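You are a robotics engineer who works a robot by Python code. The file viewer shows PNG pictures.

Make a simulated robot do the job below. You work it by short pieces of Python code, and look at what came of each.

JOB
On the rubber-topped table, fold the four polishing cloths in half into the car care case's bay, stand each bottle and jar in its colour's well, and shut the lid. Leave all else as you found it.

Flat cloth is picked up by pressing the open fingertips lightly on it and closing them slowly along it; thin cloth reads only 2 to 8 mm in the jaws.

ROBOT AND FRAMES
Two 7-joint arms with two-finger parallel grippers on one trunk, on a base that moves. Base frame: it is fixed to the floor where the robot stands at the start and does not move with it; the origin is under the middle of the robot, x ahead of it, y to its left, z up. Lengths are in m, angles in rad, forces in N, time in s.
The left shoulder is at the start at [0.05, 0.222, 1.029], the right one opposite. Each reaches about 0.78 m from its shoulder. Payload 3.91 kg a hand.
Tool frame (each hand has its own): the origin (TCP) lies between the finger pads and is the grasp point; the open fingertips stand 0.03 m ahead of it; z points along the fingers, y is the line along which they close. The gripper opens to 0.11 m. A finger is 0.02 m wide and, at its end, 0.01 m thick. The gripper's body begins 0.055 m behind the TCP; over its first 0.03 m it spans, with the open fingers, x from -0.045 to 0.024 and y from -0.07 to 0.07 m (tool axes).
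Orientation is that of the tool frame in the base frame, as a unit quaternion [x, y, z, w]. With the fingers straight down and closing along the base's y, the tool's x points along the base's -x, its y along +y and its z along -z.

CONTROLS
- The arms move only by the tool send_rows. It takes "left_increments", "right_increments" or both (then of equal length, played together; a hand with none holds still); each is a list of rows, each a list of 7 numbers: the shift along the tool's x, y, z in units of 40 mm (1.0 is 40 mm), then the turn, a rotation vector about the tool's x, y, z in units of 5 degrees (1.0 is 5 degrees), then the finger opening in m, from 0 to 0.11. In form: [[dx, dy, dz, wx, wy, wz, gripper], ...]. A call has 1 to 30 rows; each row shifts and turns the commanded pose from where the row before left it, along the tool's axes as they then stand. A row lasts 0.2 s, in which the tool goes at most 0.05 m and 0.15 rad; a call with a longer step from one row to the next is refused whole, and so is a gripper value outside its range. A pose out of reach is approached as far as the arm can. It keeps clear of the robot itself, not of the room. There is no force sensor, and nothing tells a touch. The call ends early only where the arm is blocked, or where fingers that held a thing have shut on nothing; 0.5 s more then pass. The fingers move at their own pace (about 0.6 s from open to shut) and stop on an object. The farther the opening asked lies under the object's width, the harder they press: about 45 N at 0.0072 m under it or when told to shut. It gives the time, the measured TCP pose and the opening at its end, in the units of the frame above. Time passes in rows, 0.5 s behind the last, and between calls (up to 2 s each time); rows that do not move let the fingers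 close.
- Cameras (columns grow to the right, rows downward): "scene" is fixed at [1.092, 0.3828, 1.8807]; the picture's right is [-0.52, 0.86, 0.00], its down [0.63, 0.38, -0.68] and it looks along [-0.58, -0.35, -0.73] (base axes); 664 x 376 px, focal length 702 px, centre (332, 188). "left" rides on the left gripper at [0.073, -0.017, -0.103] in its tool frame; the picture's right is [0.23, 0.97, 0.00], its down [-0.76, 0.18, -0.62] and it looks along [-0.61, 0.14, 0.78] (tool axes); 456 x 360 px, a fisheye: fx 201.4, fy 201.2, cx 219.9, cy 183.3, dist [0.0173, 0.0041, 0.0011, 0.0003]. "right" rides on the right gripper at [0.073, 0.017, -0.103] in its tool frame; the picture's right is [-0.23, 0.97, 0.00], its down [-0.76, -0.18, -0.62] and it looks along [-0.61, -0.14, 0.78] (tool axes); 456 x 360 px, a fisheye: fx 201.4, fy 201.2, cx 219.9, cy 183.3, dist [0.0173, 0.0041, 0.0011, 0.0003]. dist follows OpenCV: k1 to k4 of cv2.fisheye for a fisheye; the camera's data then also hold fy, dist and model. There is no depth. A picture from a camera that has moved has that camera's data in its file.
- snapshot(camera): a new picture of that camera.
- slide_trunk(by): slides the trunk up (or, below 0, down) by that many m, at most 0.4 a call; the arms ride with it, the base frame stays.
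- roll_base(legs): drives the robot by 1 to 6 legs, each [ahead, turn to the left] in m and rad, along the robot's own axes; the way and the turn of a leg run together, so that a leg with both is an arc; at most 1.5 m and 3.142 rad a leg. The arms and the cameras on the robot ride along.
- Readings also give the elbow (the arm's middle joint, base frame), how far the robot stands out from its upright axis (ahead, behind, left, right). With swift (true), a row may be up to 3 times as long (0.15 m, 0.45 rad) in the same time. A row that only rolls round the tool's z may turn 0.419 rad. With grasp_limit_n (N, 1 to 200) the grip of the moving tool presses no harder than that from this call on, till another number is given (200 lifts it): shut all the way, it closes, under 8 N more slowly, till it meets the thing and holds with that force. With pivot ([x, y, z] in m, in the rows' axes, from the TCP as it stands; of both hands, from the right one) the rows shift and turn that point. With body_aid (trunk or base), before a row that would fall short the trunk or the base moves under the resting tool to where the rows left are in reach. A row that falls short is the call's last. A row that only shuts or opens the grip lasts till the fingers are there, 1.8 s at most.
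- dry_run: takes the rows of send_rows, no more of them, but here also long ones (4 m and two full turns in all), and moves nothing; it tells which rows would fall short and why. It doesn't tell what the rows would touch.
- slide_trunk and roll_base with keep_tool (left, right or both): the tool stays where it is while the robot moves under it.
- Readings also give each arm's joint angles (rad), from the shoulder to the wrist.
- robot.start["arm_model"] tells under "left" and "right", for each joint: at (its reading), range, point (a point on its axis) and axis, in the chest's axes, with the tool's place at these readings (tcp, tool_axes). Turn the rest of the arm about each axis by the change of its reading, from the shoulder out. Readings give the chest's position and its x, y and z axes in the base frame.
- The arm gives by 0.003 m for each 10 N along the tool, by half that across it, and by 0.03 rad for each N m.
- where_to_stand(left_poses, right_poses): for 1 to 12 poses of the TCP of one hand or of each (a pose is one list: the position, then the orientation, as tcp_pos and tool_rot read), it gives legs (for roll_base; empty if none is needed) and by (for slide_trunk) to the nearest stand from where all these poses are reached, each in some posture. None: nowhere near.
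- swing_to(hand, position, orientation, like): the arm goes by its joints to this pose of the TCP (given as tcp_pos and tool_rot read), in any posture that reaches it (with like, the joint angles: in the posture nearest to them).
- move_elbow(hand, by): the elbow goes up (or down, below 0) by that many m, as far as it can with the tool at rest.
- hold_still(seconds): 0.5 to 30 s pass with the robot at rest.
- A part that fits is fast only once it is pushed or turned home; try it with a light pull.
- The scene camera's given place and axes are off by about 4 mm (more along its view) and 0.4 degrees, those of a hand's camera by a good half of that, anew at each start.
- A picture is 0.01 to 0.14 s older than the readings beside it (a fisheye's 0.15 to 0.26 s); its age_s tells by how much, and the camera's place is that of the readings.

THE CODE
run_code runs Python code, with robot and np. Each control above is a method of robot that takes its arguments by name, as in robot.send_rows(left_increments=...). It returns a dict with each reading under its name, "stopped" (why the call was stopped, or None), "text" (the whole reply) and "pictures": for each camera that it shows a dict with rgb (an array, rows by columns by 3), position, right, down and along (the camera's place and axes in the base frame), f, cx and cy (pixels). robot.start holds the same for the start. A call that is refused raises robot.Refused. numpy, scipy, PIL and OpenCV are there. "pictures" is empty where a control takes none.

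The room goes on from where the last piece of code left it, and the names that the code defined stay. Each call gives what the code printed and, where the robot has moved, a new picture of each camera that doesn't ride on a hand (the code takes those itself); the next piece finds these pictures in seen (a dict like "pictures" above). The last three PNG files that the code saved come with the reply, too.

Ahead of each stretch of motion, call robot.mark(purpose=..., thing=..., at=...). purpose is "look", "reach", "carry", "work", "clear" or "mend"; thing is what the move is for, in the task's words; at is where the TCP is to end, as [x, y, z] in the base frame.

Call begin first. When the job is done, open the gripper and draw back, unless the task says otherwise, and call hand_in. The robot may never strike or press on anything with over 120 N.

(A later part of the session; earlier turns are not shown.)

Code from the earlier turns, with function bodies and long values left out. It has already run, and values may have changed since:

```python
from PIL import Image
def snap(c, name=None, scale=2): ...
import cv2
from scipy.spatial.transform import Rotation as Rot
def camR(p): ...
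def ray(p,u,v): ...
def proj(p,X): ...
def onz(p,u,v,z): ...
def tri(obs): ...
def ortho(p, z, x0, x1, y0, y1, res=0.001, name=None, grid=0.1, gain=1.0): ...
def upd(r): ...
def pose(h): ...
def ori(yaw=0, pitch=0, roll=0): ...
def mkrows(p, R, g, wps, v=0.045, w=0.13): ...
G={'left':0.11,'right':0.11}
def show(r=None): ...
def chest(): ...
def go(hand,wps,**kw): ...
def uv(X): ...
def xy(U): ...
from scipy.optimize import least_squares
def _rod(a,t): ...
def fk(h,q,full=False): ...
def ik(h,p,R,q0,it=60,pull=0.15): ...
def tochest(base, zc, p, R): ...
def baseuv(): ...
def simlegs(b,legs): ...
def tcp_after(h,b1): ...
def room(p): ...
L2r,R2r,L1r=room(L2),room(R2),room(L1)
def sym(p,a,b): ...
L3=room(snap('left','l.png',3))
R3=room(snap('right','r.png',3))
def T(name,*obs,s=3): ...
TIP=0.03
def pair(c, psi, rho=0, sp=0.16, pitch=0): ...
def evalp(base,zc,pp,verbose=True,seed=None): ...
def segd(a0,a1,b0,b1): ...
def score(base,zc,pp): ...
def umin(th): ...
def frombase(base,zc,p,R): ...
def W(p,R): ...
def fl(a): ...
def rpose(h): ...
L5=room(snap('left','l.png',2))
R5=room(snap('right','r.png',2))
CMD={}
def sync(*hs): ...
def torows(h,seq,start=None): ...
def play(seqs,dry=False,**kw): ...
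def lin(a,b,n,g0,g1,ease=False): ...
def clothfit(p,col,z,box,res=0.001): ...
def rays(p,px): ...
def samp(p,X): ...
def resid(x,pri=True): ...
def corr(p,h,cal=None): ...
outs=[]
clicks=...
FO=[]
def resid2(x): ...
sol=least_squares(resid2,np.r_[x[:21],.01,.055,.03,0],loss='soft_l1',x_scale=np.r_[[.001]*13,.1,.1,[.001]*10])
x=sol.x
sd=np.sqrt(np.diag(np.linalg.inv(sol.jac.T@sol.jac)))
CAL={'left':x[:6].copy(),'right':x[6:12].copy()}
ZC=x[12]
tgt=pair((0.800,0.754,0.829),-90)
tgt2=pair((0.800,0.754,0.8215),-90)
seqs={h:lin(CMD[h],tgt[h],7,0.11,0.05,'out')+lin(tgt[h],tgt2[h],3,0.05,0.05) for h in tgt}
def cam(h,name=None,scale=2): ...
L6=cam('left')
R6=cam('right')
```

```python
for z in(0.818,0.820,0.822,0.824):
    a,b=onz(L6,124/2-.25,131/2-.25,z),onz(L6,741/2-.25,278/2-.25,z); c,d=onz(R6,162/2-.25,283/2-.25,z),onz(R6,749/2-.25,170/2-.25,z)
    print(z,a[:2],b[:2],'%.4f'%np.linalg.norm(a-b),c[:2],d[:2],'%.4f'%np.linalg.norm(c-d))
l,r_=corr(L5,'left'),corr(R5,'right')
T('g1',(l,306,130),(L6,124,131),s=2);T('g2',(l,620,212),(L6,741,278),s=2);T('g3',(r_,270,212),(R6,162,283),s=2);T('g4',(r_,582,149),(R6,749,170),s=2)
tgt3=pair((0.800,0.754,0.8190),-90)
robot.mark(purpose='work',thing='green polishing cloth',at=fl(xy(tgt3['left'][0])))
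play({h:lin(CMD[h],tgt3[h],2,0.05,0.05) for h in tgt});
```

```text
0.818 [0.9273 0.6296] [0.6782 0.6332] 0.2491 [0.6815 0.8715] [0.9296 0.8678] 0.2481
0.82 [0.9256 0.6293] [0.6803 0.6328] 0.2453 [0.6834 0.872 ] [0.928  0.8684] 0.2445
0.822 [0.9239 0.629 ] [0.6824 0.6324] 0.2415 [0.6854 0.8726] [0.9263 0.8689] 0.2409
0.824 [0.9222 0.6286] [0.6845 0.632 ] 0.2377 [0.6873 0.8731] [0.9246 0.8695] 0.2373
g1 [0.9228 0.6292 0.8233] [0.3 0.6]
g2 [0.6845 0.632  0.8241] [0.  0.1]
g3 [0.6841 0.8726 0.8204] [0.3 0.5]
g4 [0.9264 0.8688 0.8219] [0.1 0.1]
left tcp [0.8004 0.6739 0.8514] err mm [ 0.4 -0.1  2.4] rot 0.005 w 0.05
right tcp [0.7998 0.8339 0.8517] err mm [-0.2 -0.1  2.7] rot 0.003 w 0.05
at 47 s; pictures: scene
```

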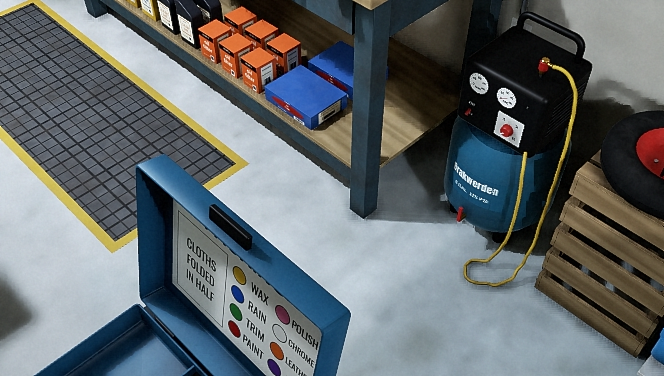

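```python
gs=[0.045,0.04,0.035,0.03,0.025,0.02,0.014,0.0,0.0]
play({h:[(CMD[h][0],CMD[h][1],g) for g in gs] for h in CMD})
L7=cam('left');R7=cam('right')
```

```text
left tcp [0.8008 0.6742 0.8514] err mm [0.8 0.2 2.4] rot 0.004 w 0.002
right tcp [0.8002 0.8336 0.8517] err mm [ 0.2 -0.4  2.7] rot 0.003 w 0.002
at 51 s; pictures: scene, l.png, r.png
```

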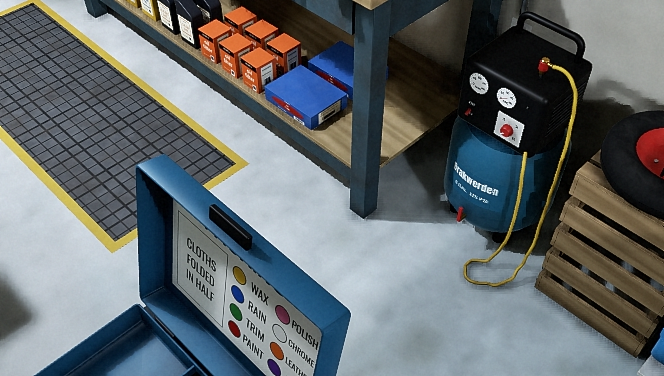

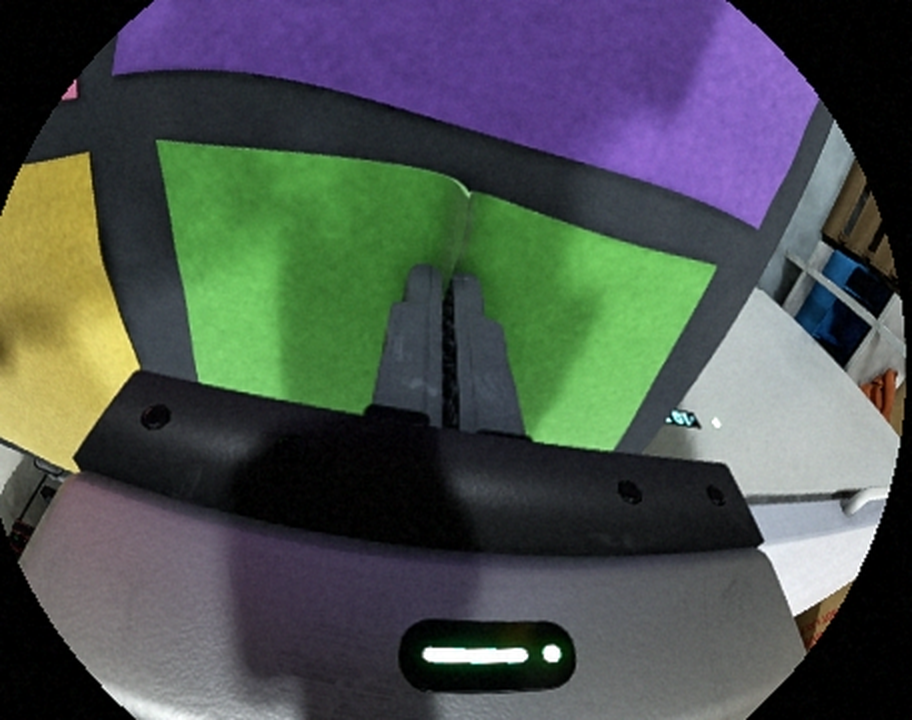

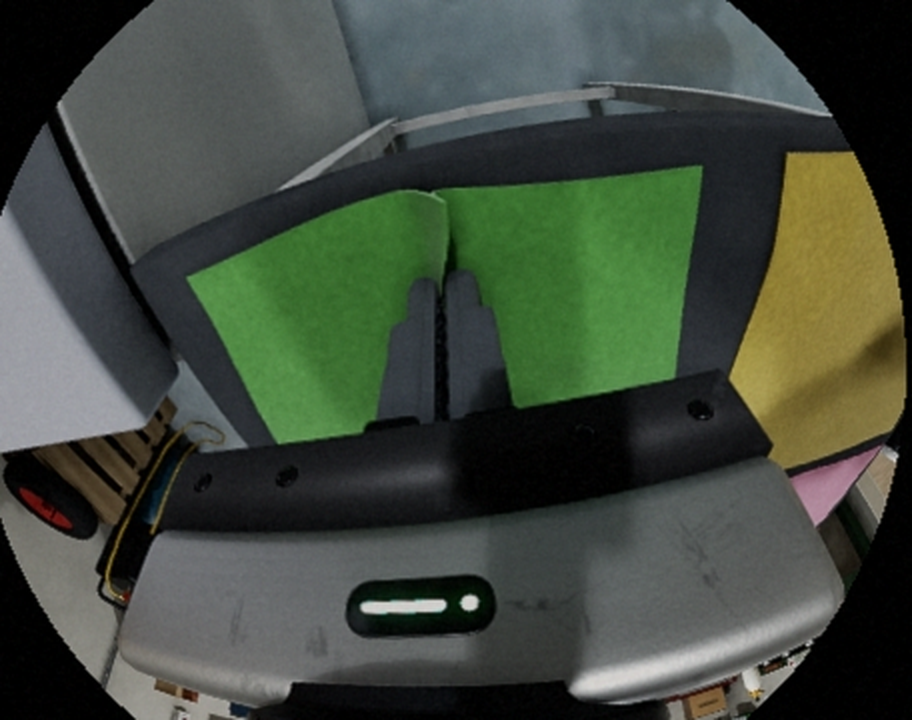

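```python
from scipy.interpolate import PchipInterpolator
def pairpath(keys,ns):
    # keys: rows of (u,v,z,psi,rho,sp,g); ns: rows between keys
    t=np.r_[0,np.cumsum(ns)]; K=np.array(keys,float); f=PchipInterpolator(t,K[:,:6])
    seq={'left':[],'right':[]}
    for i in range(1,t[-1]+1):
        k=f(i); g=float(np.interp(i,t,K[:,6])); pp=pair(k[:3],k[3],k[4],k[5])
        for h in pp: seq[h].append((*pp[h],g))
    return seq
seq=pairpath([(0.800,0.754,0.819,-90,0,.16,0),(0.800,0.754,0.86,-90,0,.16,0),(0.81,0.75,0.95,-90,0,.16,0),(0.90,0.70,1.06,-85,0,.16,0)],[3,3,5])
if 'every row' in play(seq,dry=True):
    robot.mark(purpose='work',thing='green polishing cloth',at=fl(xy(seq['left'][-1][0])))
    play(seq); show()
L8=cam('left');R8=cam('right')
l3,r3=corr(L3,'left'),corr(R3,'right')
T('well yellow',(l3,864,158),(r3,1193,564));T('well blue',(l3,894,111),(r3,1211,521));T('well green',(l3,929,61),(r3,1225,473));T('well white',(l3,785,71),(r3,1145,535))
T('pink top',(r3,1197,340),(corr(L1r,'left'),479,294));T('red top',(r3,1273,266),(corr(L1r,'left'),409,289))
a=ortho(l3,0.875,0.65,1.2,-0.12,0.4,0.0008,None,0.05,1.4);b=ortho(r3,0.875,0.65,1.2,-0.12,0.4,0.0008,None,0.05,1.4)
Image.fromarray(np.hstack([a,b])).save('o1.png')
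```

```text
dry 11 every row is in reach
left tcp [0.9074 0.62   1.0905] err mm [ 0.4 -0.3  0.5] rot 0.004 w 0.002
right tcp [0.8939 0.7797 1.0903] err mm [0.8 0.  0.3] rot 0.004 w 0.002
left [1.0369 0.364  1.0905] [-0.643  0.766  0.     0.002] w 0.002 q [1.943, 0.274, -1.492, 1.379, 1.897, -1.805, -0.246] elb [1.076, 0.087, 1.207]
right [1.0652 0.5218 1.0903] [0.767 0.641 0.    0.   ] w 0.002 q [1.95, 0.473, -1.536, 1.398, 1.874, -1.829, -0.764] elb [1.301, 0.669, 1.201]
base [1.4764, 0.2454, 2.807] chest [1.4735, 0.247, 1.0993] out [0.54, 0.29, 0.35, 0.4] t 53.3 stopped None
well yellow [0.7685 0.1696 0.855 ] [0. 0.]
well blue [0.8386 0.1722 0.8583] [0.3 0.3]
well green [0.9002 0.1682 0.8506] [0.6 0.5]
well white [0.8343 0.2771 0.8528] [0.3 0.2]
pink top [1.0939 0.334  0.906 ] [0.2 0.2]
red top [1.1557 0.232  0.893 ] [0.4 0.3]
at 54 s; pictures: scene, l.png, r.png, o1.png
```

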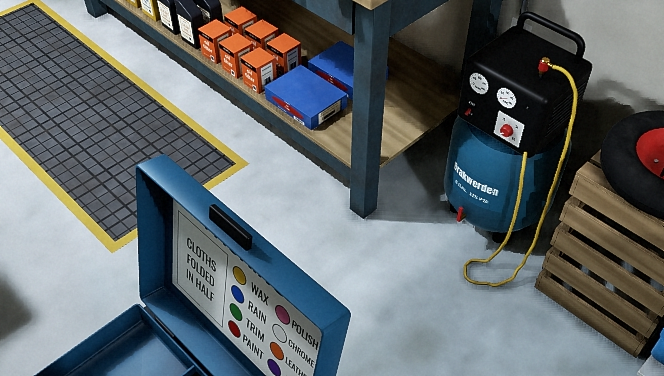

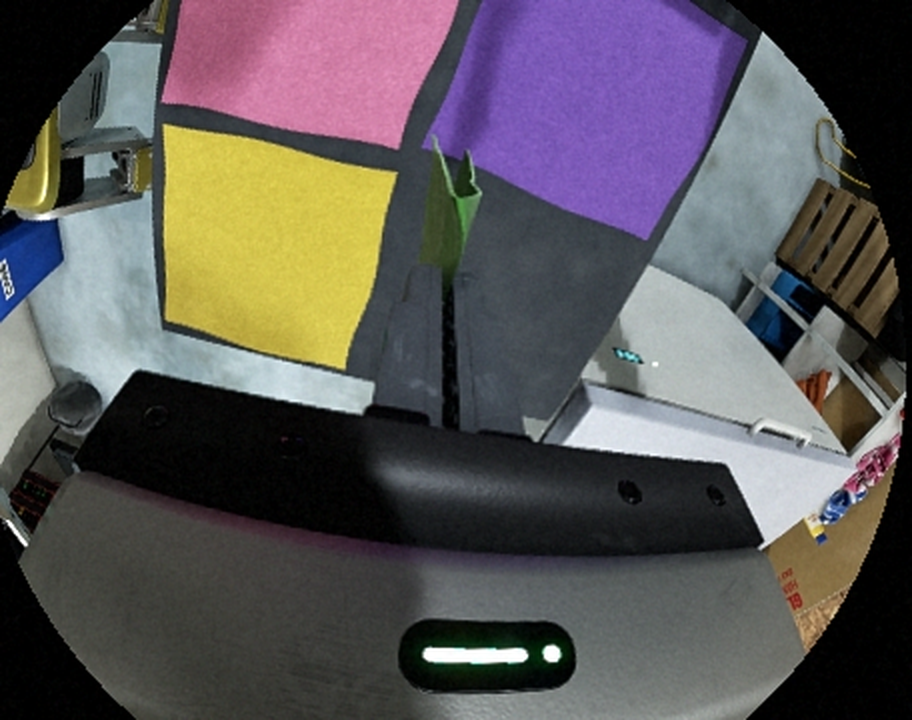

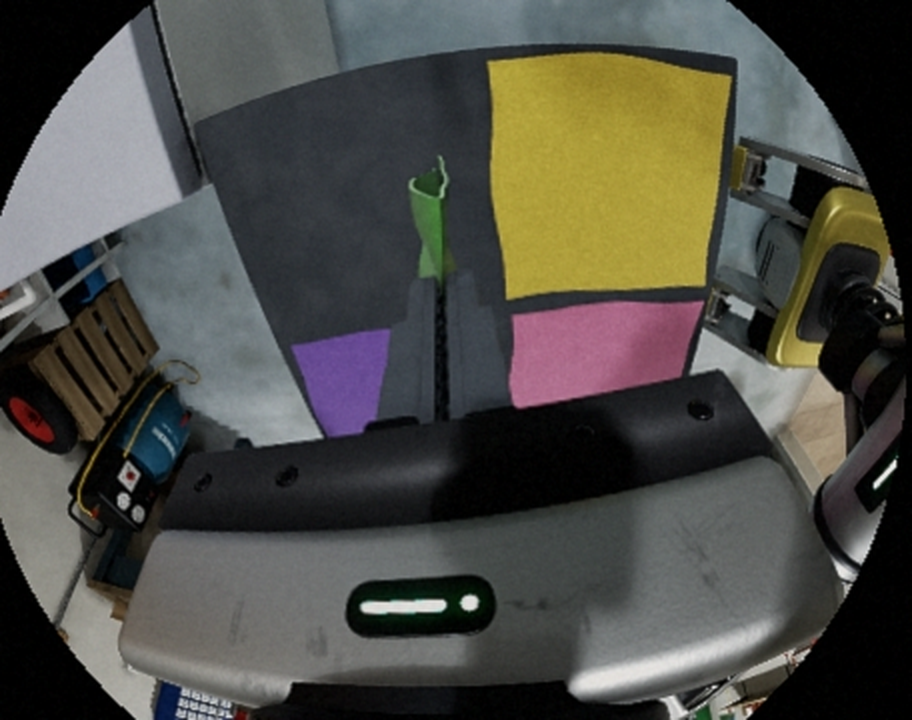

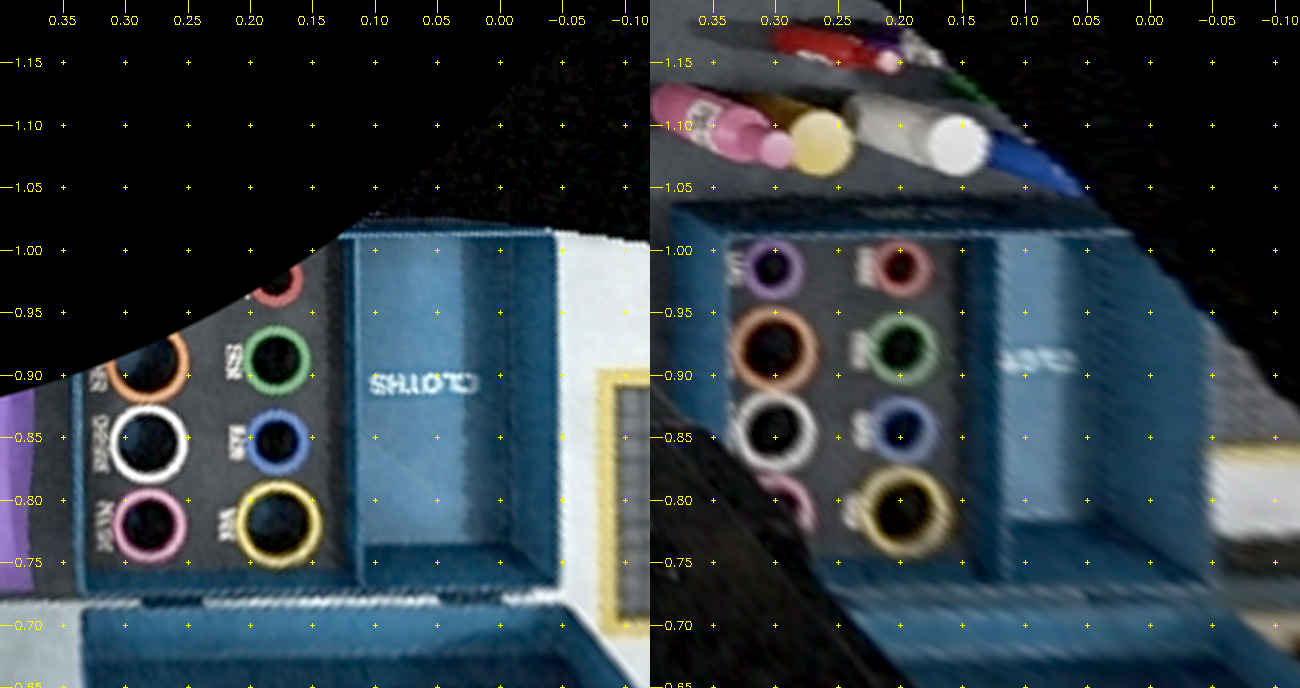

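```python
layA=[((0.89,0.15,1.0),0),((0.872,0.135,0.945),0),((0.872,0.05,0.88),3),((0.872,0.0,0.832),8)]
for vb in (0.21,0.24,0.27):
    for th in (25,30,35,40):
        ub=max(1.365,umin(th))
        ss=[score((ub,vb,180+th),1.1,pair(c,0,rho)) for c,rho in layA]
        print(vb,th,round(ub,3),np.round([s[0] for s in ss],2),np.round(min(s[1] for s in ss),3))
print(pair((0.872,0,0.832),0,8)['left'][1].apply([0,0,1]))
for z in (0.85,0.87,0.89): print('hip plate',onz(R8,770/2,362/2,z),onz(R8,828/2,195/2,z))
print(T('hip corner',(L8,20,215),(R8,832,192),s=2), baseuv())
```

```text
0.21 25 1.365 [0.18 0.27 0.37 0.23] 0.132
0.21 30 1.365 [0.17 0.18 0.37 0.38] 0.14
0.21 35 1.369 [0.05 0.05 0.25 0.32] 0.145
0.21 40 1.377 [-1.05 -1.15  0.09  0.16] 0.147
0.24 25 1.365 [ 0.19  0.27  0.26 -0.16] 0.115
0.24 30 1.365 [0.18 0.26 0.37 0.23] 0.135
0.24 35 1.369 [0.13 0.13 0.32 0.38] 0.141
0.24 40 1.377 [-0.17 -0.27  0.16  0.21] 0.145
0.27 25 1.365 [ 0.19  0.27 -0.07 -0.55] 0.118
0.27 30 1.365 [ 0.18  0.27  0.26 -0.19] 0.118
0.27 35 1.369 [0.17 0.21 0.37 0.19] 0.136
0.27 40 1.377 [0.06 0.05 0.22 0.27] 0.141
[ 0.     -0.1392 -0.9903]
hip plate [1.3164 0.5211 0.85  ] [1.3275 0.7611 0.85  ]
hip plate [1.2923 0.5404 0.87  ] [1.3028 0.7664 0.87  ]
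hip plate [1.2682 0.5598 0.89  ] [1.278  0.7718 0.89  ]
hip corner [1.3938 0.7537 0.827 ] [7.4 7.7]
[1.3938 0.7537 0.827 ] [  1.3626   0.6192 175.8293]
at 54 s; pictures: none, as the robot has not moved
```

```python
def vlegs(b0,b1,d1,a1=0.0):
    f=lambda x: (simlegs(b0,[[-d1,a1],[0,x[0]],[x[1],x[2]]])-np.array(b1))*[1,1,0.01]
    r=least_squares(f,[0.5,0.3,-0.1]); x=r.x
    return [[float(-d1),float(a1)],[0.0,float(x[0])],[float(x[1]),float(x[2])]]
def trace(b0,legs):
    out=[]
    for i,l in enumerate(legs):
        for t in np.linspace(0,1,9)[1:]: out.append(simlegs(b0,legs[:i]+[[l[0]*t,l[1]*t]]))
    out=np.array(out); h=np.radians(out[:,2]-180)
    hip=(out[:,0]-0.05*np.cos(h)-0.15*np.abs(np.sin(h))-1.203).min()
    print('legs',[(round(d,3),round(np.degrees(a),1)) for d,a in legs],'hip clear %.3f'%hip,'wheel dist %.3f'%(np.hypot(out[:,0]-2.11,out[:,1]-0.33).min()-0.125),'leg dist %.3f %.3f'%(np.hypot(out[:,0]-1.157,out[:,1]+0.04).min(),np.hypot(out[:,0]-1.157,out[:,1]-0.86).min()))
    return out
PB=(1.367,0.225,211)
b0=baseuv(); legs=vlegs(b0,PB,0.27); trace(b0,legs)
robot.mark(purpose='carry',thing='green polishing cloth',at=tcp_after('left',np.array(PB)))
r=upd(robot.roll_base(legs=legs)); show(); print(baseuv()); sync(); print(CMD['left'][0],CMD['right'][0])
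L9=cam('left');R9=cam('right')
```

```text
legs [(-0.27, np.float64(0.0)), (0.0, np.float64(82.6)), (0.472, np.float64(-47.5))] hip clear 0.044 wheel dist 0.412 leg dist 0.338 0.341
left [ 0.9655 -0.268   1.09  ] [ 0.846 -0.534 -0.001  0.   ] w 0.002 q [1.941, 0.272, -1.491, 1.377, 1.892, -1.805, -0.248] elb [1.158, -0.471, 1.206]
right [ 0.8964 -0.1237  1.0899] [ 0.535  0.845 -0.001 -0.001] w 0.002 q [1.946, 0.473, -1.532, 1.396, 1.869, -1.827, -0.764] elb [1.003, 0.133, 1.2]
base [1.3893, -0.1103, -2.864] chest [1.3895, -0.1098, 1.0993] out [0.54, 0.29, 0.35, 0.4] t 66.1 stopped stopped in leg 3: the robot was blocked (the scanner: something stands in the base's way); the commanded pose is now the measured one
[   1.3705    0.253  -149.0951]
[ 1.002 -0.009  1.09 ] [0.8979 0.1125 1.0899]
at 66 s; pictures: scene, l.png, r.png
```

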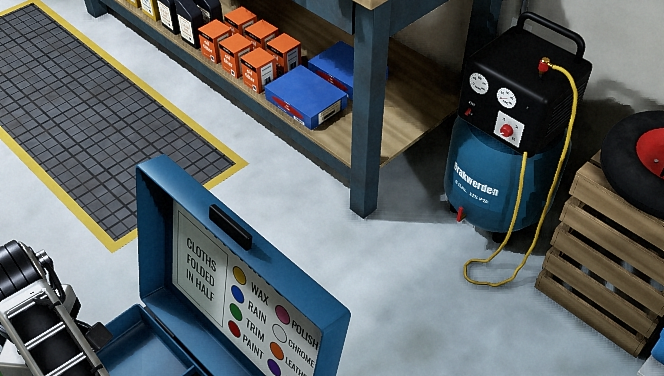

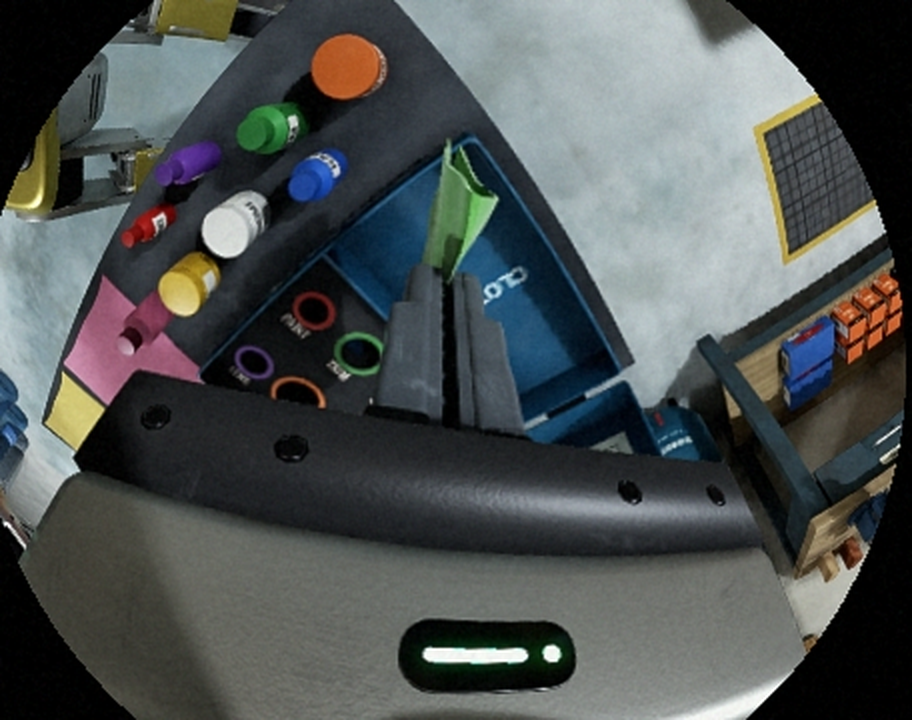

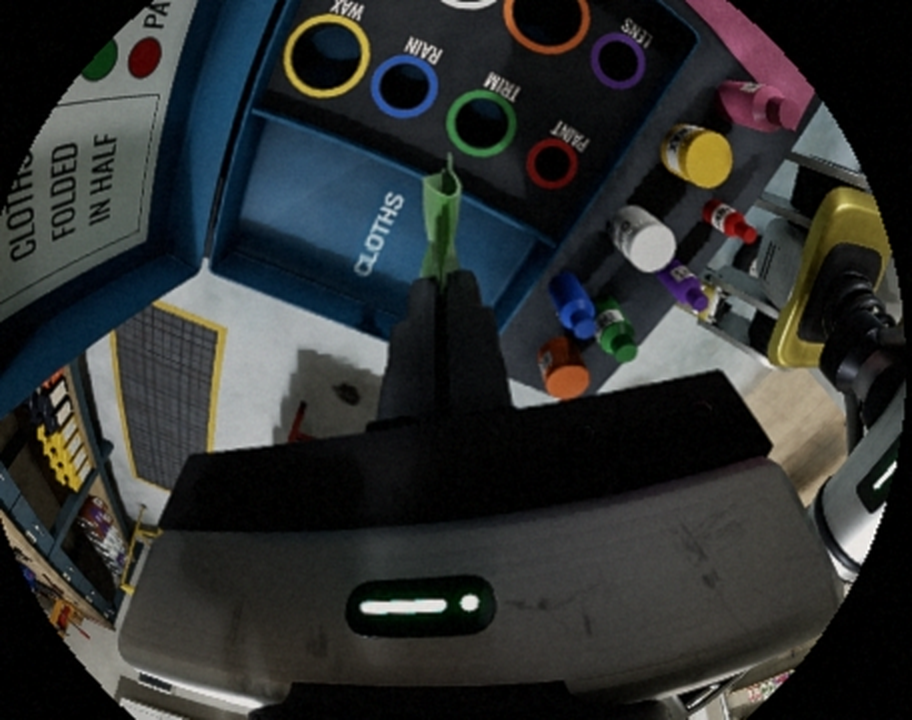

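```python
for nm,a,b in [('orange top',(345,66),(566,379)),('green top',(255,135),(625,351)),('blue top',(306,185),(585,326)),('white top',(228,232),(651,248)),('yellow top',(183,291),(706,160)),('red top',(127,241),(750,236)),('purple top',(163,175),(701,302)),('pink top',(127,345),(790,111)),
  ('red well',(313,311),(552,163)),('green well',(358,354),(481,122)),('purple well',(254,362),(618,60)),('corner front outer',(471,133),(500,337)),('corner back outer',(622,372),(210,268)),('divider front',(326,257),(553,245)),('corner front wells',(201,371),(698,38))]:
    T(nm,(L9,*a),(R9,*b),s=2)
a=ortho(L9,0.873,0.65,1.22,-0.12,0.4,0.0008,None,0.05,1.5);b=ortho(R9,0.873,0.65,1.22,-0.12,0.4,0.0008,None,0.05,1.5)
Image.fromarray(np.hstack([a,b])).save('o1.png')
def curpair():
    l=CMD['left'][0]+CMD['left'][1].apply([0,0,TIP]); r=CMD['right'][0]+CMD['right'][1].apply([0,0,TIP]); d=l-r; c=(l+r)/2
    return (c[0],c[1],c[2],np.degrees(np.arctan2(d[1],d[0])),0,np.linalg.norm(d[:2]),G['left'])
k0=curpair(); print(k0)
keys=[k0,(0.90,0.135,1.0,-8,0,.16,0),(0.873,0.14,0.945,0,0,.16,0),(0.872,0.06,0.89,0,0,.16,0),(0.872,0.0,0.836,0,0,.16,0)]
seq=pairpath(keys,[7,4,5,5]); play(seq,dry=True)
for k in keys[1:]: evalp(baseuv(),1.10,pair(k[:3],k[3],k[4]))
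```

```text
orange top [ 1.1145 -0.0082  0.8668] [0.7 0.5]
green top [1.1178 0.0675 0.9022] [0.3 0.2]
blue top [1.0646 0.0675 0.8979] [0.8 0.7]
white top [1.0844 0.1591 0.8751] [0.2 0.2]
yellow top [1.0827 0.2573 0.8644] [0.3 0.4]
red top [1.1536 0.2314 0.8948] [0.2 0.2]
purple top [1.1578 0.1506 0.8958] [0.3 0.3]
pink top [1.0955 0.3369 0.905 ] [0.7 0.9]
red well [0.9706 0.1704 0.8516] [0.3 0.3]
green well [0.9026 0.1706 0.851 ] [0.6 0.8]
purple well [0.9694 0.2781 0.8506] [0. 0.]
corner front outer [ 1.0243 -0.0338  0.8262] [11.9  9. ]
corner back outer [ 0.7256 -0.0517  0.8682] [0.9 1. ]
divider front [1.0065 0.1104 0.868 ] [0. 0.]
corner front wells [1.0092 0.3367 0.8641] [0.8 1.2]
(np.float64(0.9498521486444768), np.float64(0.05176022124034924), np.float64(1.0599500899587166), np.float64(-49.39375441637558), 0, np.float64(0.1599597745272278), 0.0)
dry 21 right hand would fall short: row 21 (row 21: the arm is stretched; short by 0.014 m and 0.0 rad; no clear posture reaches the last pose from here; it does with the base 0.1 m ahead and 0.0 to the left; it does with the tool turned by [-0.506, 0.14, 0.0] rad about the base axes; with body_aid the robot looks for a place from which the rows are in reach)
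    left [ 1.83 -0.05 -1.48  1.33  1.81 -1.7   0.73] err 0.000 0.00 margin 0.30(j6) elb [0.34 0.19 0.08]
    right [ 1.76  0.57 -1.47  1.29  1.67 -1.81 -1.72] err 0.000 0.00 margin 0.20(j6) elb [ 0.31 -0.36  0.05]
    left [ 1.7  -0.15 -1.5   1.21  1.67 -1.66  0.83] err 0.000 0.00 margin 0.26(j2) elb [0.34 0.16 0.04]
    right [ 1.63  0.53 -1.44  1.18  1.56 -1.73 -1.95] err 0.000 0.00 margin 0.27(j6) elb [ 0.32 -0.36  0.02]
    left [ 1.56  0.05 -1.53  1.3   1.55 -1.61  0.71] err 0.000 0.00 margin 0.40(j6) elb [ 0.35  0.22 -0.  ]
    right [ 1.51  0.23 -1.37  0.82  1.4  -1.67 -2.03] err 0.000 0.00 margin 0.34(j6) elb [ 0.34 -0.27 -0.01]
    left [ 1.43  0.17 -1.51  1.28  1.43 -1.57  0.57] err 0.000 0.00 margin 0.44(j6) elb [ 0.34  0.25 -0.04]
    right [ 1.46 -0.18 -1.03  0.14  1.   -1.52 -2.3 ] err 0.006 0.01 margin 0.10(j4) elb [ 0.34 -0.15 -0.02]
at 66 s; pictures: scene, o1.png
```

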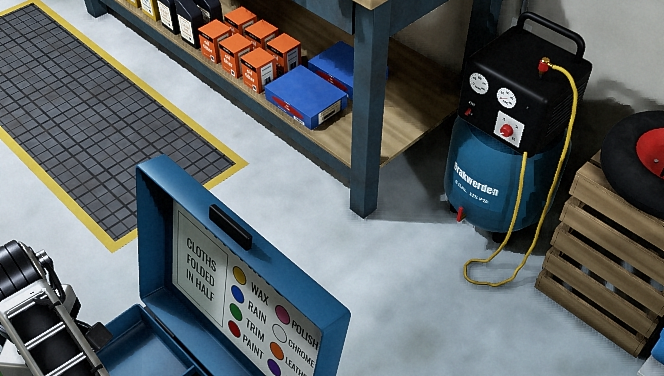

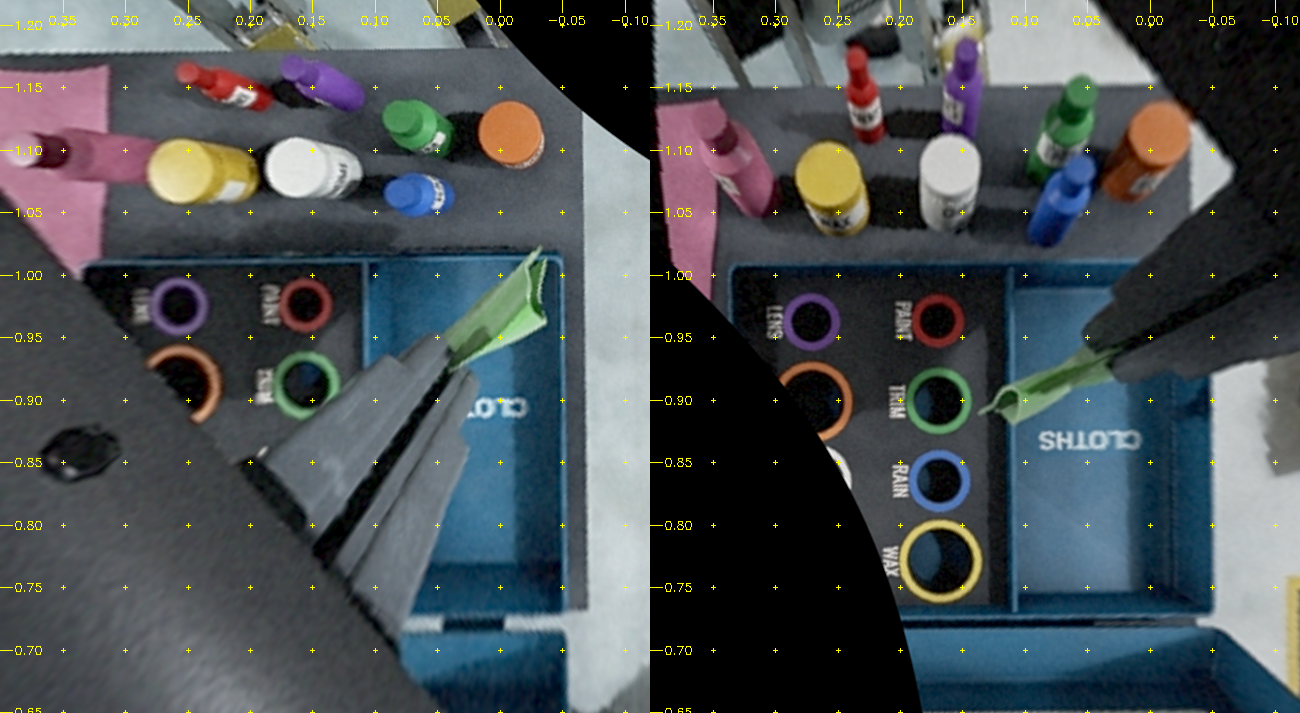

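```python
print({h:v[1].apply([0,0,1]) for h,v in pair((0.87,0,0.84),0,0,.16,8).items()})
def pairpath(keys,ns):
    # keys: rows of (u,v,z,psi,rho,sp,g[,pitch])
    t=np.r_[0,np.cumsum(ns)]; K=np.array([list(k)+[0]*(8-len(k)) for k in keys],float); f=PchipInterpolator(t,K)
    seq={'left':[],'right':[]}
    for i in range(1,t[-1]+1):
        k=f(i); g=float(np.interp(i,t,K[:,6])); pp=pair(k[:3],k[3],k[4],k[5],k[7])
        for h in pp: seq[h].append((*pp[h],g))
    return seq
sg=1 if pair((0.87,0,0.84),0,0,.16,8)['left'][1].apply([0,0,1])[0]<0 else -1
keys=[k0,(0.90,0.135,1.0,-8,0,.16,0,4*sg),(0.872,0.14,0.945,0,0,.16,0,8*sg),(0.871,0.06,0.89,0,0,.16,0,8*sg),(0.871,0.0,0.836,0,0,.16,0,8*sg)]
seq=pairpath(keys,[7,4,5,5]); play(seq,dry=True)
for k in keys[1:]: evalp(baseuv(),1.10,pair(k[:3],k[3],k[4],k[5],k[7]))
T('CLOTHS C',(L9,520,274),(R9,364,270),s=2)
```

```text
{'left': array([-0.1392,  0.    , -0.9903]), 'right': array([-0.1392,  0.    , -0.9903])}
dry 21 every row is in reach
    left [ 1.83 -0.01 -1.48  1.42  1.77 -1.65  0.77] err 0.000 0.00 margin 0.36(j6) elb [0.34 0.2  0.08]
    right [ 1.78  0.58 -1.5   1.35  1.63 -1.78 -1.68] err 0.000 0.00 margin 0.23(j6) elb [ 0.3  -0.37  0.05]
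    left [ 1.7  -0.07 -1.51  1.39  1.58 -1.56  0.93] err 0.000 0.00 margin 0.33(j2) elb [0.34 0.18 0.04]
    right [ 1.65  0.58 -1.49  1.34  1.47 -1.67 -1.85] err 0.000 0.00 margin 0.34(j6) elb [ 0.31 -0.37  0.02]
    left [ 1.55  0.13 -1.52  1.47  1.45 -1.52  0.8 ] err 0.000 0.00 margin 0.49(j6) elb [ 0.35  0.24 -0.  ]
    right [ 1.52  0.3  -1.44  1.02  1.34 -1.6  -1.89] err 0.000 0.00 margin 0.41(j6) elb [ 0.34 -0.29 -0.01]
    left [ 1.4   0.25 -1.49  1.46  1.32 -1.48  0.66] err 0.000 0.00 margin 0.53(j6) elb [ 0.34  0.28 -0.05]
    right [ 1.42 -0.02 -1.31  0.54  1.14 -1.51 -2.06] err 0.000 0.00 margin 0.38(j2) elb [ 0.34 -0.2  -0.04]
CLOTHS C [ 0.8709 -0.0104  0.8275] [0.4 0.4]
at 66 s; pictures: scene
```

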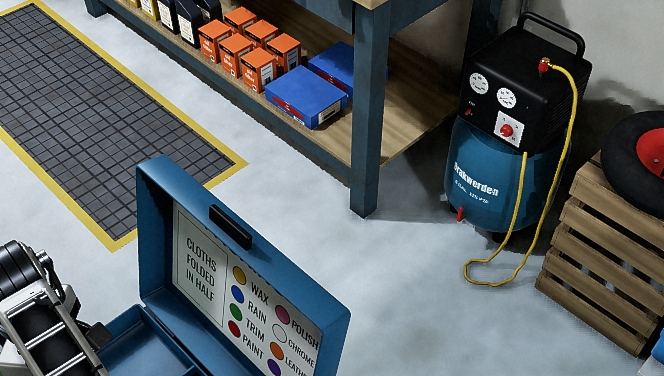

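```python
keys=[k0,(0.895,0.125,1.01,-8,0,.16,0,4),(0.869,0.138,0.955,0,0,.16,0,7),(0.868,0.09,0.928,0,0,.16,0,7)]
seq=pairpath(keys,[6,3,3])
robot.mark(purpose='carry',thing='green polishing cloth',at=fl(xy(seq['left'][-1][0])))
play(seq); show()
La=cam('left');Ra=cam('right'); s_=snap('scene','s.png',2)
```

```text
Traceback (most recent call last):
  File "code30", line 5, in <module>
    play(seq); show()
    ~~~~^^^^^
  File "code18", line 16, in play
    r=upd(robot.send_rows(**{h+'_increments':rows[h][i:i+30] for h in rows},**kw))
          ~~~~~~~~~~~~~~~^^^^^^^^^^^^^^^^^^^^^^^^^^^^^^^^^^^^^^^^^^^^^^^^^^^^^^^^
Refused: row 1 steps farther than a row can; nothing moved
at 66 s; pictures: scene
```

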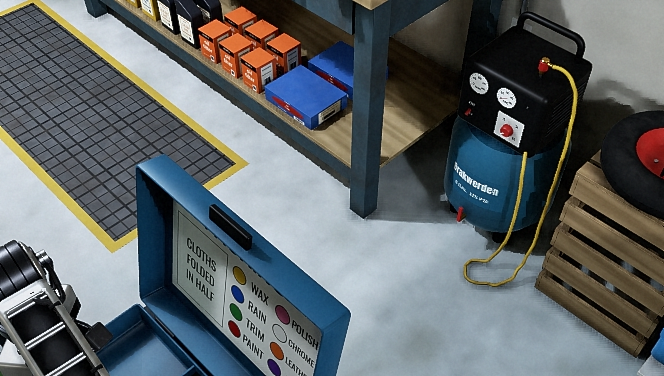

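```python
def retime(posefn,K,vs,w=0.12,gcol=None):
    # K: key matrix; posefn(k)->dict hand->(p,R,g); vs: max step (m per row) for each segment
    K=np.array(K,float); seg=[]
    for a,b,v in zip(K[:-1],K[1:],vs):
        A,B=posefn(a),posefn(b)
        seg.append(max(max(np.linalg.norm(A[h][0]-B[h][0])/v,(A[h][1].inv()*B[h][1]).magnitude()/w,abs(A[h][2]-B[h][2])/0.03,0.5) for h in A))
    t=np.r_[0,np.cumsum(seg)]; f=PchipInterpolator(t,K); ts=np.linspace(0,t[-1],int(t[-1]*12)+2)
    Ps=[posefn(f(x)) for x in ts]; vv=np.array(vs)[np.clip(np.searchsorted(t,ts[1:])-1,0,len(vs)-1)]
    c=[max(max(np.linalg.norm(A[h][0]-B[h][0])/v,(A[h][1].inv()*B[h][1]).magnitude()/w,abs(A[h][2]-B[h][2])/0.03,1e-4) for h in A) for A,B,v in zip(Ps[:-1],Ps[1:],vv)]
    c=np.r_[0,np.cumsum(c)]; n=int(np.ceil(c[-1]+1.0))
    wt=np.ones(n); 
    if n>=3: wt[0]=0.55; wt[-1]=0.45
    s=np.cumsum(wt)/wt.sum()*c[-1]; out={h:[] for h in Ps[0]}
    for x in np.interp(s,c,ts):
        A=posefn(f(x))
        for h in A: out[h].append((A[h][0],A[h][1],float(np.clip(A[h][2],0,0.11))))
    return out
def pairfn(k):
    return {h:(*v,k[6]) for h,v in pair(k[:3],k[3],k[4],k[5],k[7]).items()}
def ppath(keys,vs,w=0.12): return retime(pairfn,[list(k)+[0]*(8-len(k)) for k in keys],vs,w)
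seq=ppath(keys,[0.035,0.02,0.016]); print(len(seq['left']))
play(seq); show()
La=cam('left');Ra=cam('right'); s_=snap('scene','s.png',2)
```

```text
15
left tcp [0.9512 0.0902 0.9577] err mm [-0.5  0.2 -0.1] rot 0.003 w 0.002
right tcp [0.7916 0.0898 0.9583] err mm [-0.  -0.2  0.5] rot 0.002 w 0.002
left [ 0.9421 -0.1591  0.9577] [ 0.99  -0.129 -0.061 -0.007] w 0.002 q [1.808, 0.028, -1.712, 1.401, 1.738, -1.4, 0.817] elb [1.121, -0.406, 1.167]
right [ 0.7879 -0.1181  0.9583] [ 0.13   0.99   0.009 -0.061] w 0.002 q [1.682, 0.398, -1.606, 1.112, 1.539, -1.587, -1.888] elb [0.984, 0.106, 1.13]
base [1.3893, -0.1103, -2.864] chest [1.3895, -0.1098, 1.0992] out [0.65, 0.29, 0.29, 0.38] t 69.6 stopped None
at 70 s; pictures: scene, l.png, r.png, s.png
```

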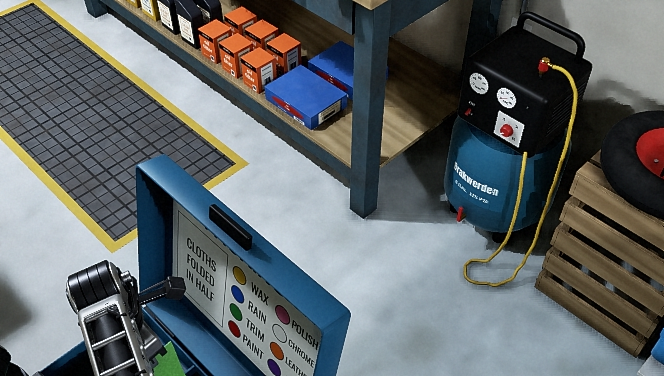

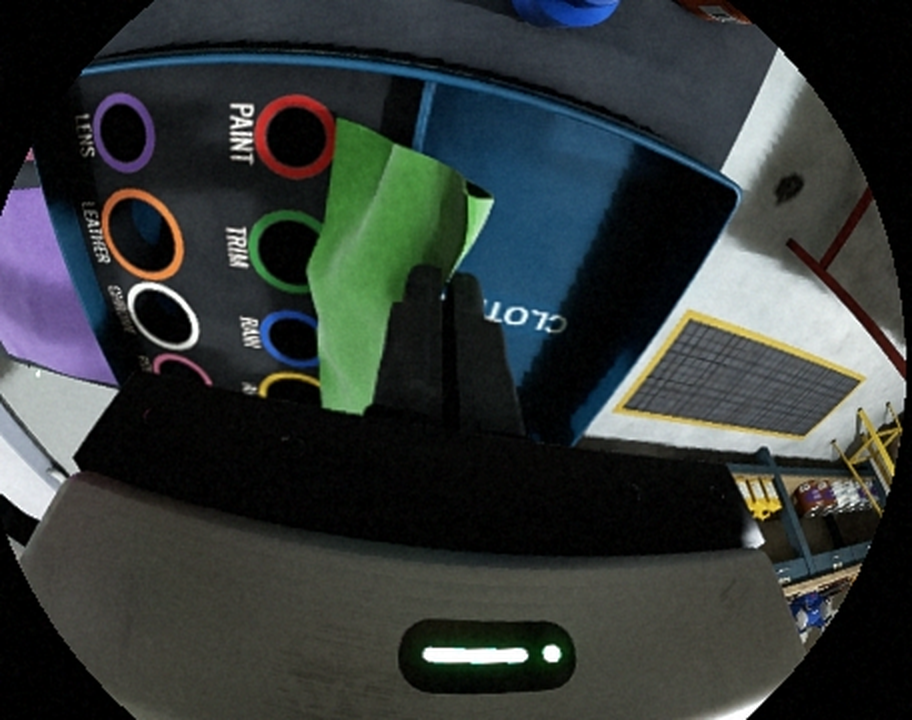

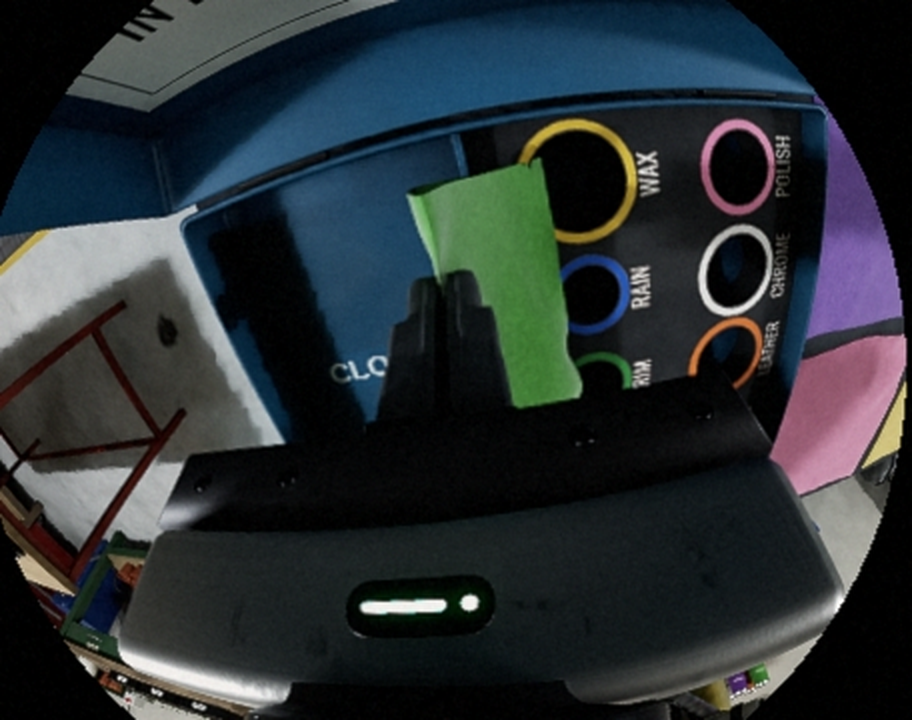

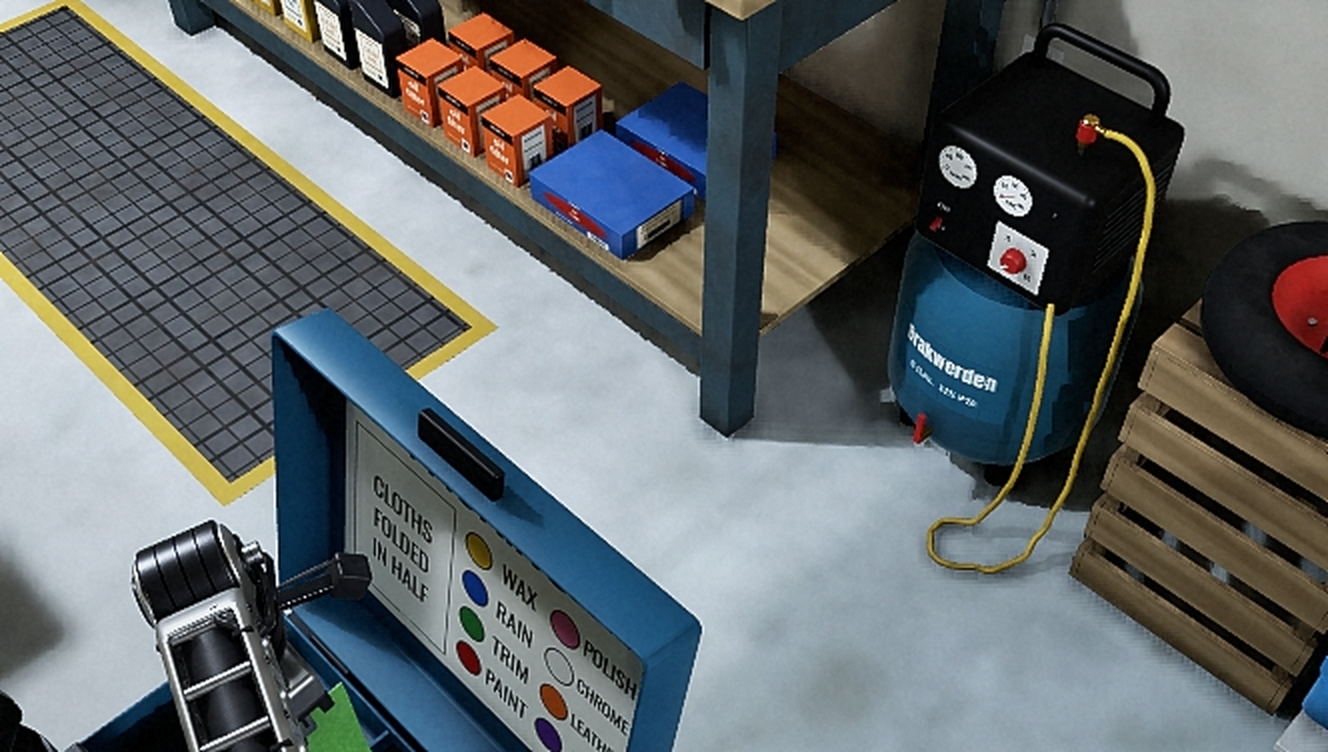

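```python
keys=[(0.868,0.09,0.928,0,0,.16,0,7),(0.868,0.05,0.886,0,0,.16,0,7),(0.868,0.02,0.855,0,0,.16,0,7),(0.868,0.0,0.839,0,0,.16,0,7)]
seq=ppath(keys,[0.015,0.012,0.009]); print(len(seq['left']))
robot.mark(purpose='carry',thing='green polishing cloth',at=fl(xy(seq['left'][-1][0])))
play(seq); show()
Lb=cam('left');Rb=cam('right')
a=ortho(Lb,0.831,0.70,1.04,-0.07,0.14,0.0005,None,0.05,1.5);b=ortho(Rb,0.831,0.70,1.04,-0.07,0.14,0.0005,None,0.05,1.5)
Image.fromarray(np.hstack([a,b])).save('o1.png')
```

```text
12
left tcp [0.9514 0.0001 0.869 ] err mm [-0.3  0.1  0.2] rot 0.005 w 0.002
right tcp [0.7918 0.0002 0.8693] err mm [0.2 0.2 0.5] rot 0.002 w 0.002
left [ 0.919  -0.2461  0.869 ] [ 0.99  -0.129 -0.06  -0.006] w 0.002 q [1.66, 0.209, -1.829, 1.415, 1.618, -1.255, 0.661] elb [1.132, -0.46, 1.119]
right [ 0.7649 -0.2047  0.8693] [ 0.13   0.99   0.009 -0.061] w 0.002 q [1.518, -0.038, -1.651, 0.469, 1.508, -1.429, -2.08] elb [1.004, -0.022, 1.08]
base [1.3893, -0.1103, -2.864] chest [1.3895, -0.1097, 1.0975] out [0.69, 0.29, 0.33, 0.29] t 72.5 stopped None
at 73 s; pictures: scene, l.png, r.png, o1.png
```

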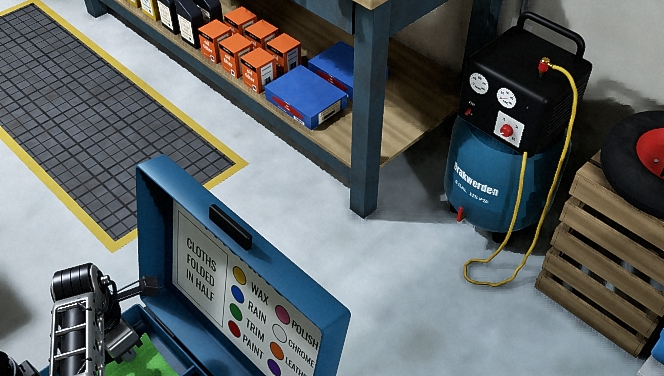

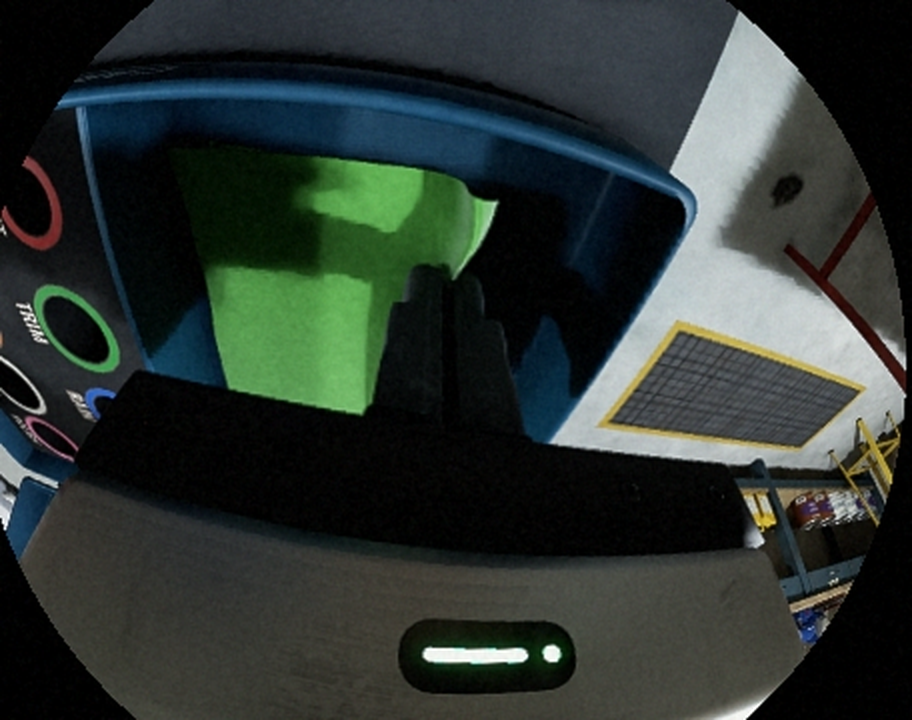

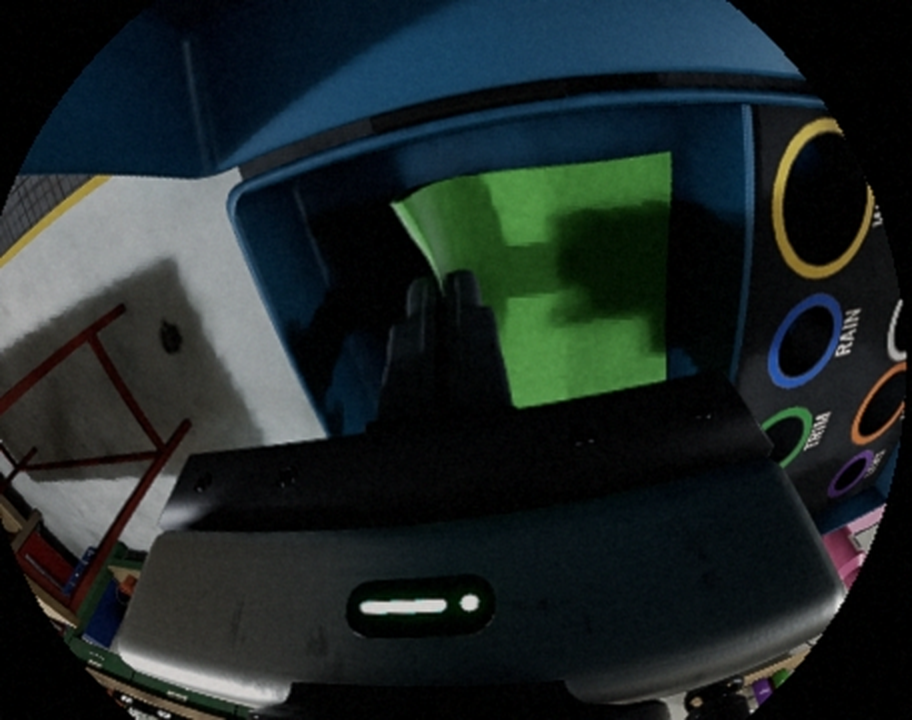

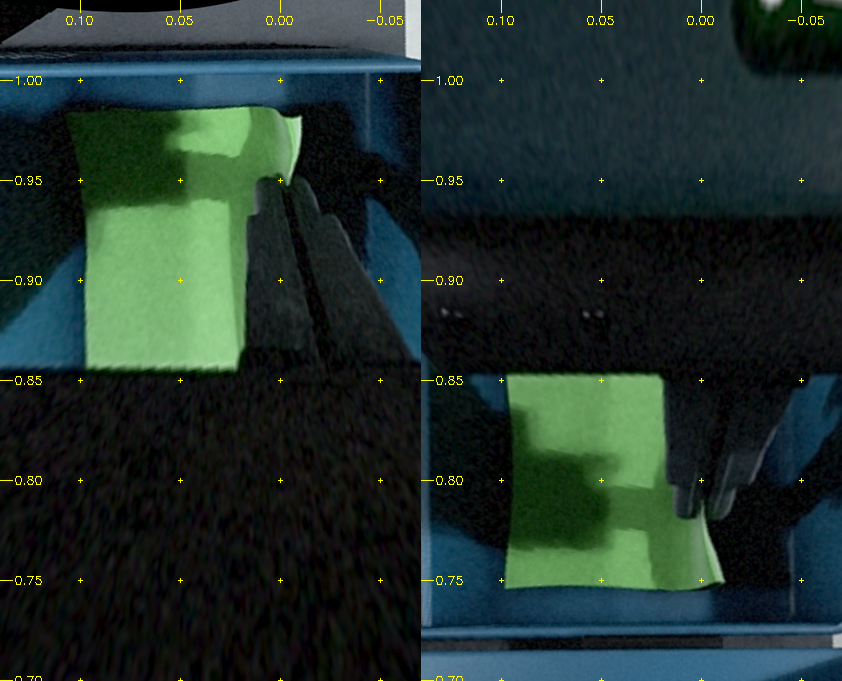

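```python
b0=baseuv()
for hd in (165,160,155,150): print(hd,score((b0[0],b0[1],hd),1.1,pair((1.068,0.49,0.82),-90)))
def relpair(k,bfrom,bto):
    # pair key valid at stand bto -> same arm pose expressed at stand bfrom
    dh=bfrom[2]-bto[2]; c=Rot.from_euler('z',dh,degrees=True).apply([k[0]-bto[0],k[1]-bto[1],0])
    psi=(k[3]+dh+180)%360-180
    return (bfrom[0]+c[0],bfrom[1]+c[1],k[2],psi,*k[4:])
BP=(b0[0],b0[1],157)
kr=relpair((1.05,0.47,0.98,-90,0,.16,0.05,0),b0,BP); print(kr)
k1=(0.868,0.0,0.839,0,0,.16,0,7); k2=(0.868,-0.005,0.836,0,0,.16,0,7)
s1=ppath([k1,k2],[0.01]); 
for h in s1: s1[h]+=[(s1[h][-1][0],s1[h][-1][1],0.022)]*2
s2=ppath([(0.868,-0.005,0.836,0,0,.16,0.022,7),(0.868,-0.005,0.875,0,0,.16,0.022,7),(0.885,0.015,0.95,-3,0,.16,0.035,5),kr],[0.015,0.035,0.04])
seq={h:s1[h]+s2[h] for h in s1}
if 'every row' in play(seq,dry=True):
    robot.mark(purpose='clear',thing='green polishing cloth',at=fl(xy(seq['left'][-1][0])))
    play(seq); show()
Lc=cam('left');Rc_=cam('right')
```

```text
165 (np.float64(0.4424285947035581), np.float64(0.1600451741225601))
160 (np.float64(0.4623532250245296), np.float64(0.160048879035731))
155 (np.float64(0.46463715386902615), np.float64(0.16005154791324377))
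150 (np.float64(0.46820772848697384), np.float64(0.16005409689427108))
(np.float64(1.0063722678179903), np.float64(0.12187158655721508), 0.98, np.float64(-36.095112525467755), 0, 0.16, 0.05, 0)
dry 16 every row is in reach
left tcp [1.0716 0.0748 1.0098] err mm [ 0.5  0.  -0.2] rot 0.005 w 0.048
right tcp [0.9417 0.169  1.0097] err mm [-0.1 -0.  -0.3] rot 0.006 w 0.049
left [ 1.0544 -0.2051  1.0098] [ 0.903 -0.43  -0.002  0.001] w 0.048 q [1.92, 0.286, -1.599, 1.848, 1.908, -1.548, 0.386] elb [1.158, -0.475, 1.199]
right [ 0.9533 -0.0805  1.0097] [ 0.433  0.901 -0.001  0.002] w 0.049 q [1.789, 0.717, -1.508, 1.862, 1.792, -1.716, -0.801] elb [1.008, 0.2, 1.153]
base [1.3893, -0.1103, -2.864] chest [1.3895, -0.1098, 1.1003] out [0.47, 0.29, 0.34, 0.46] t 76.6 stopped None
at 77 s; pictures: scene, l.png, r.png
```

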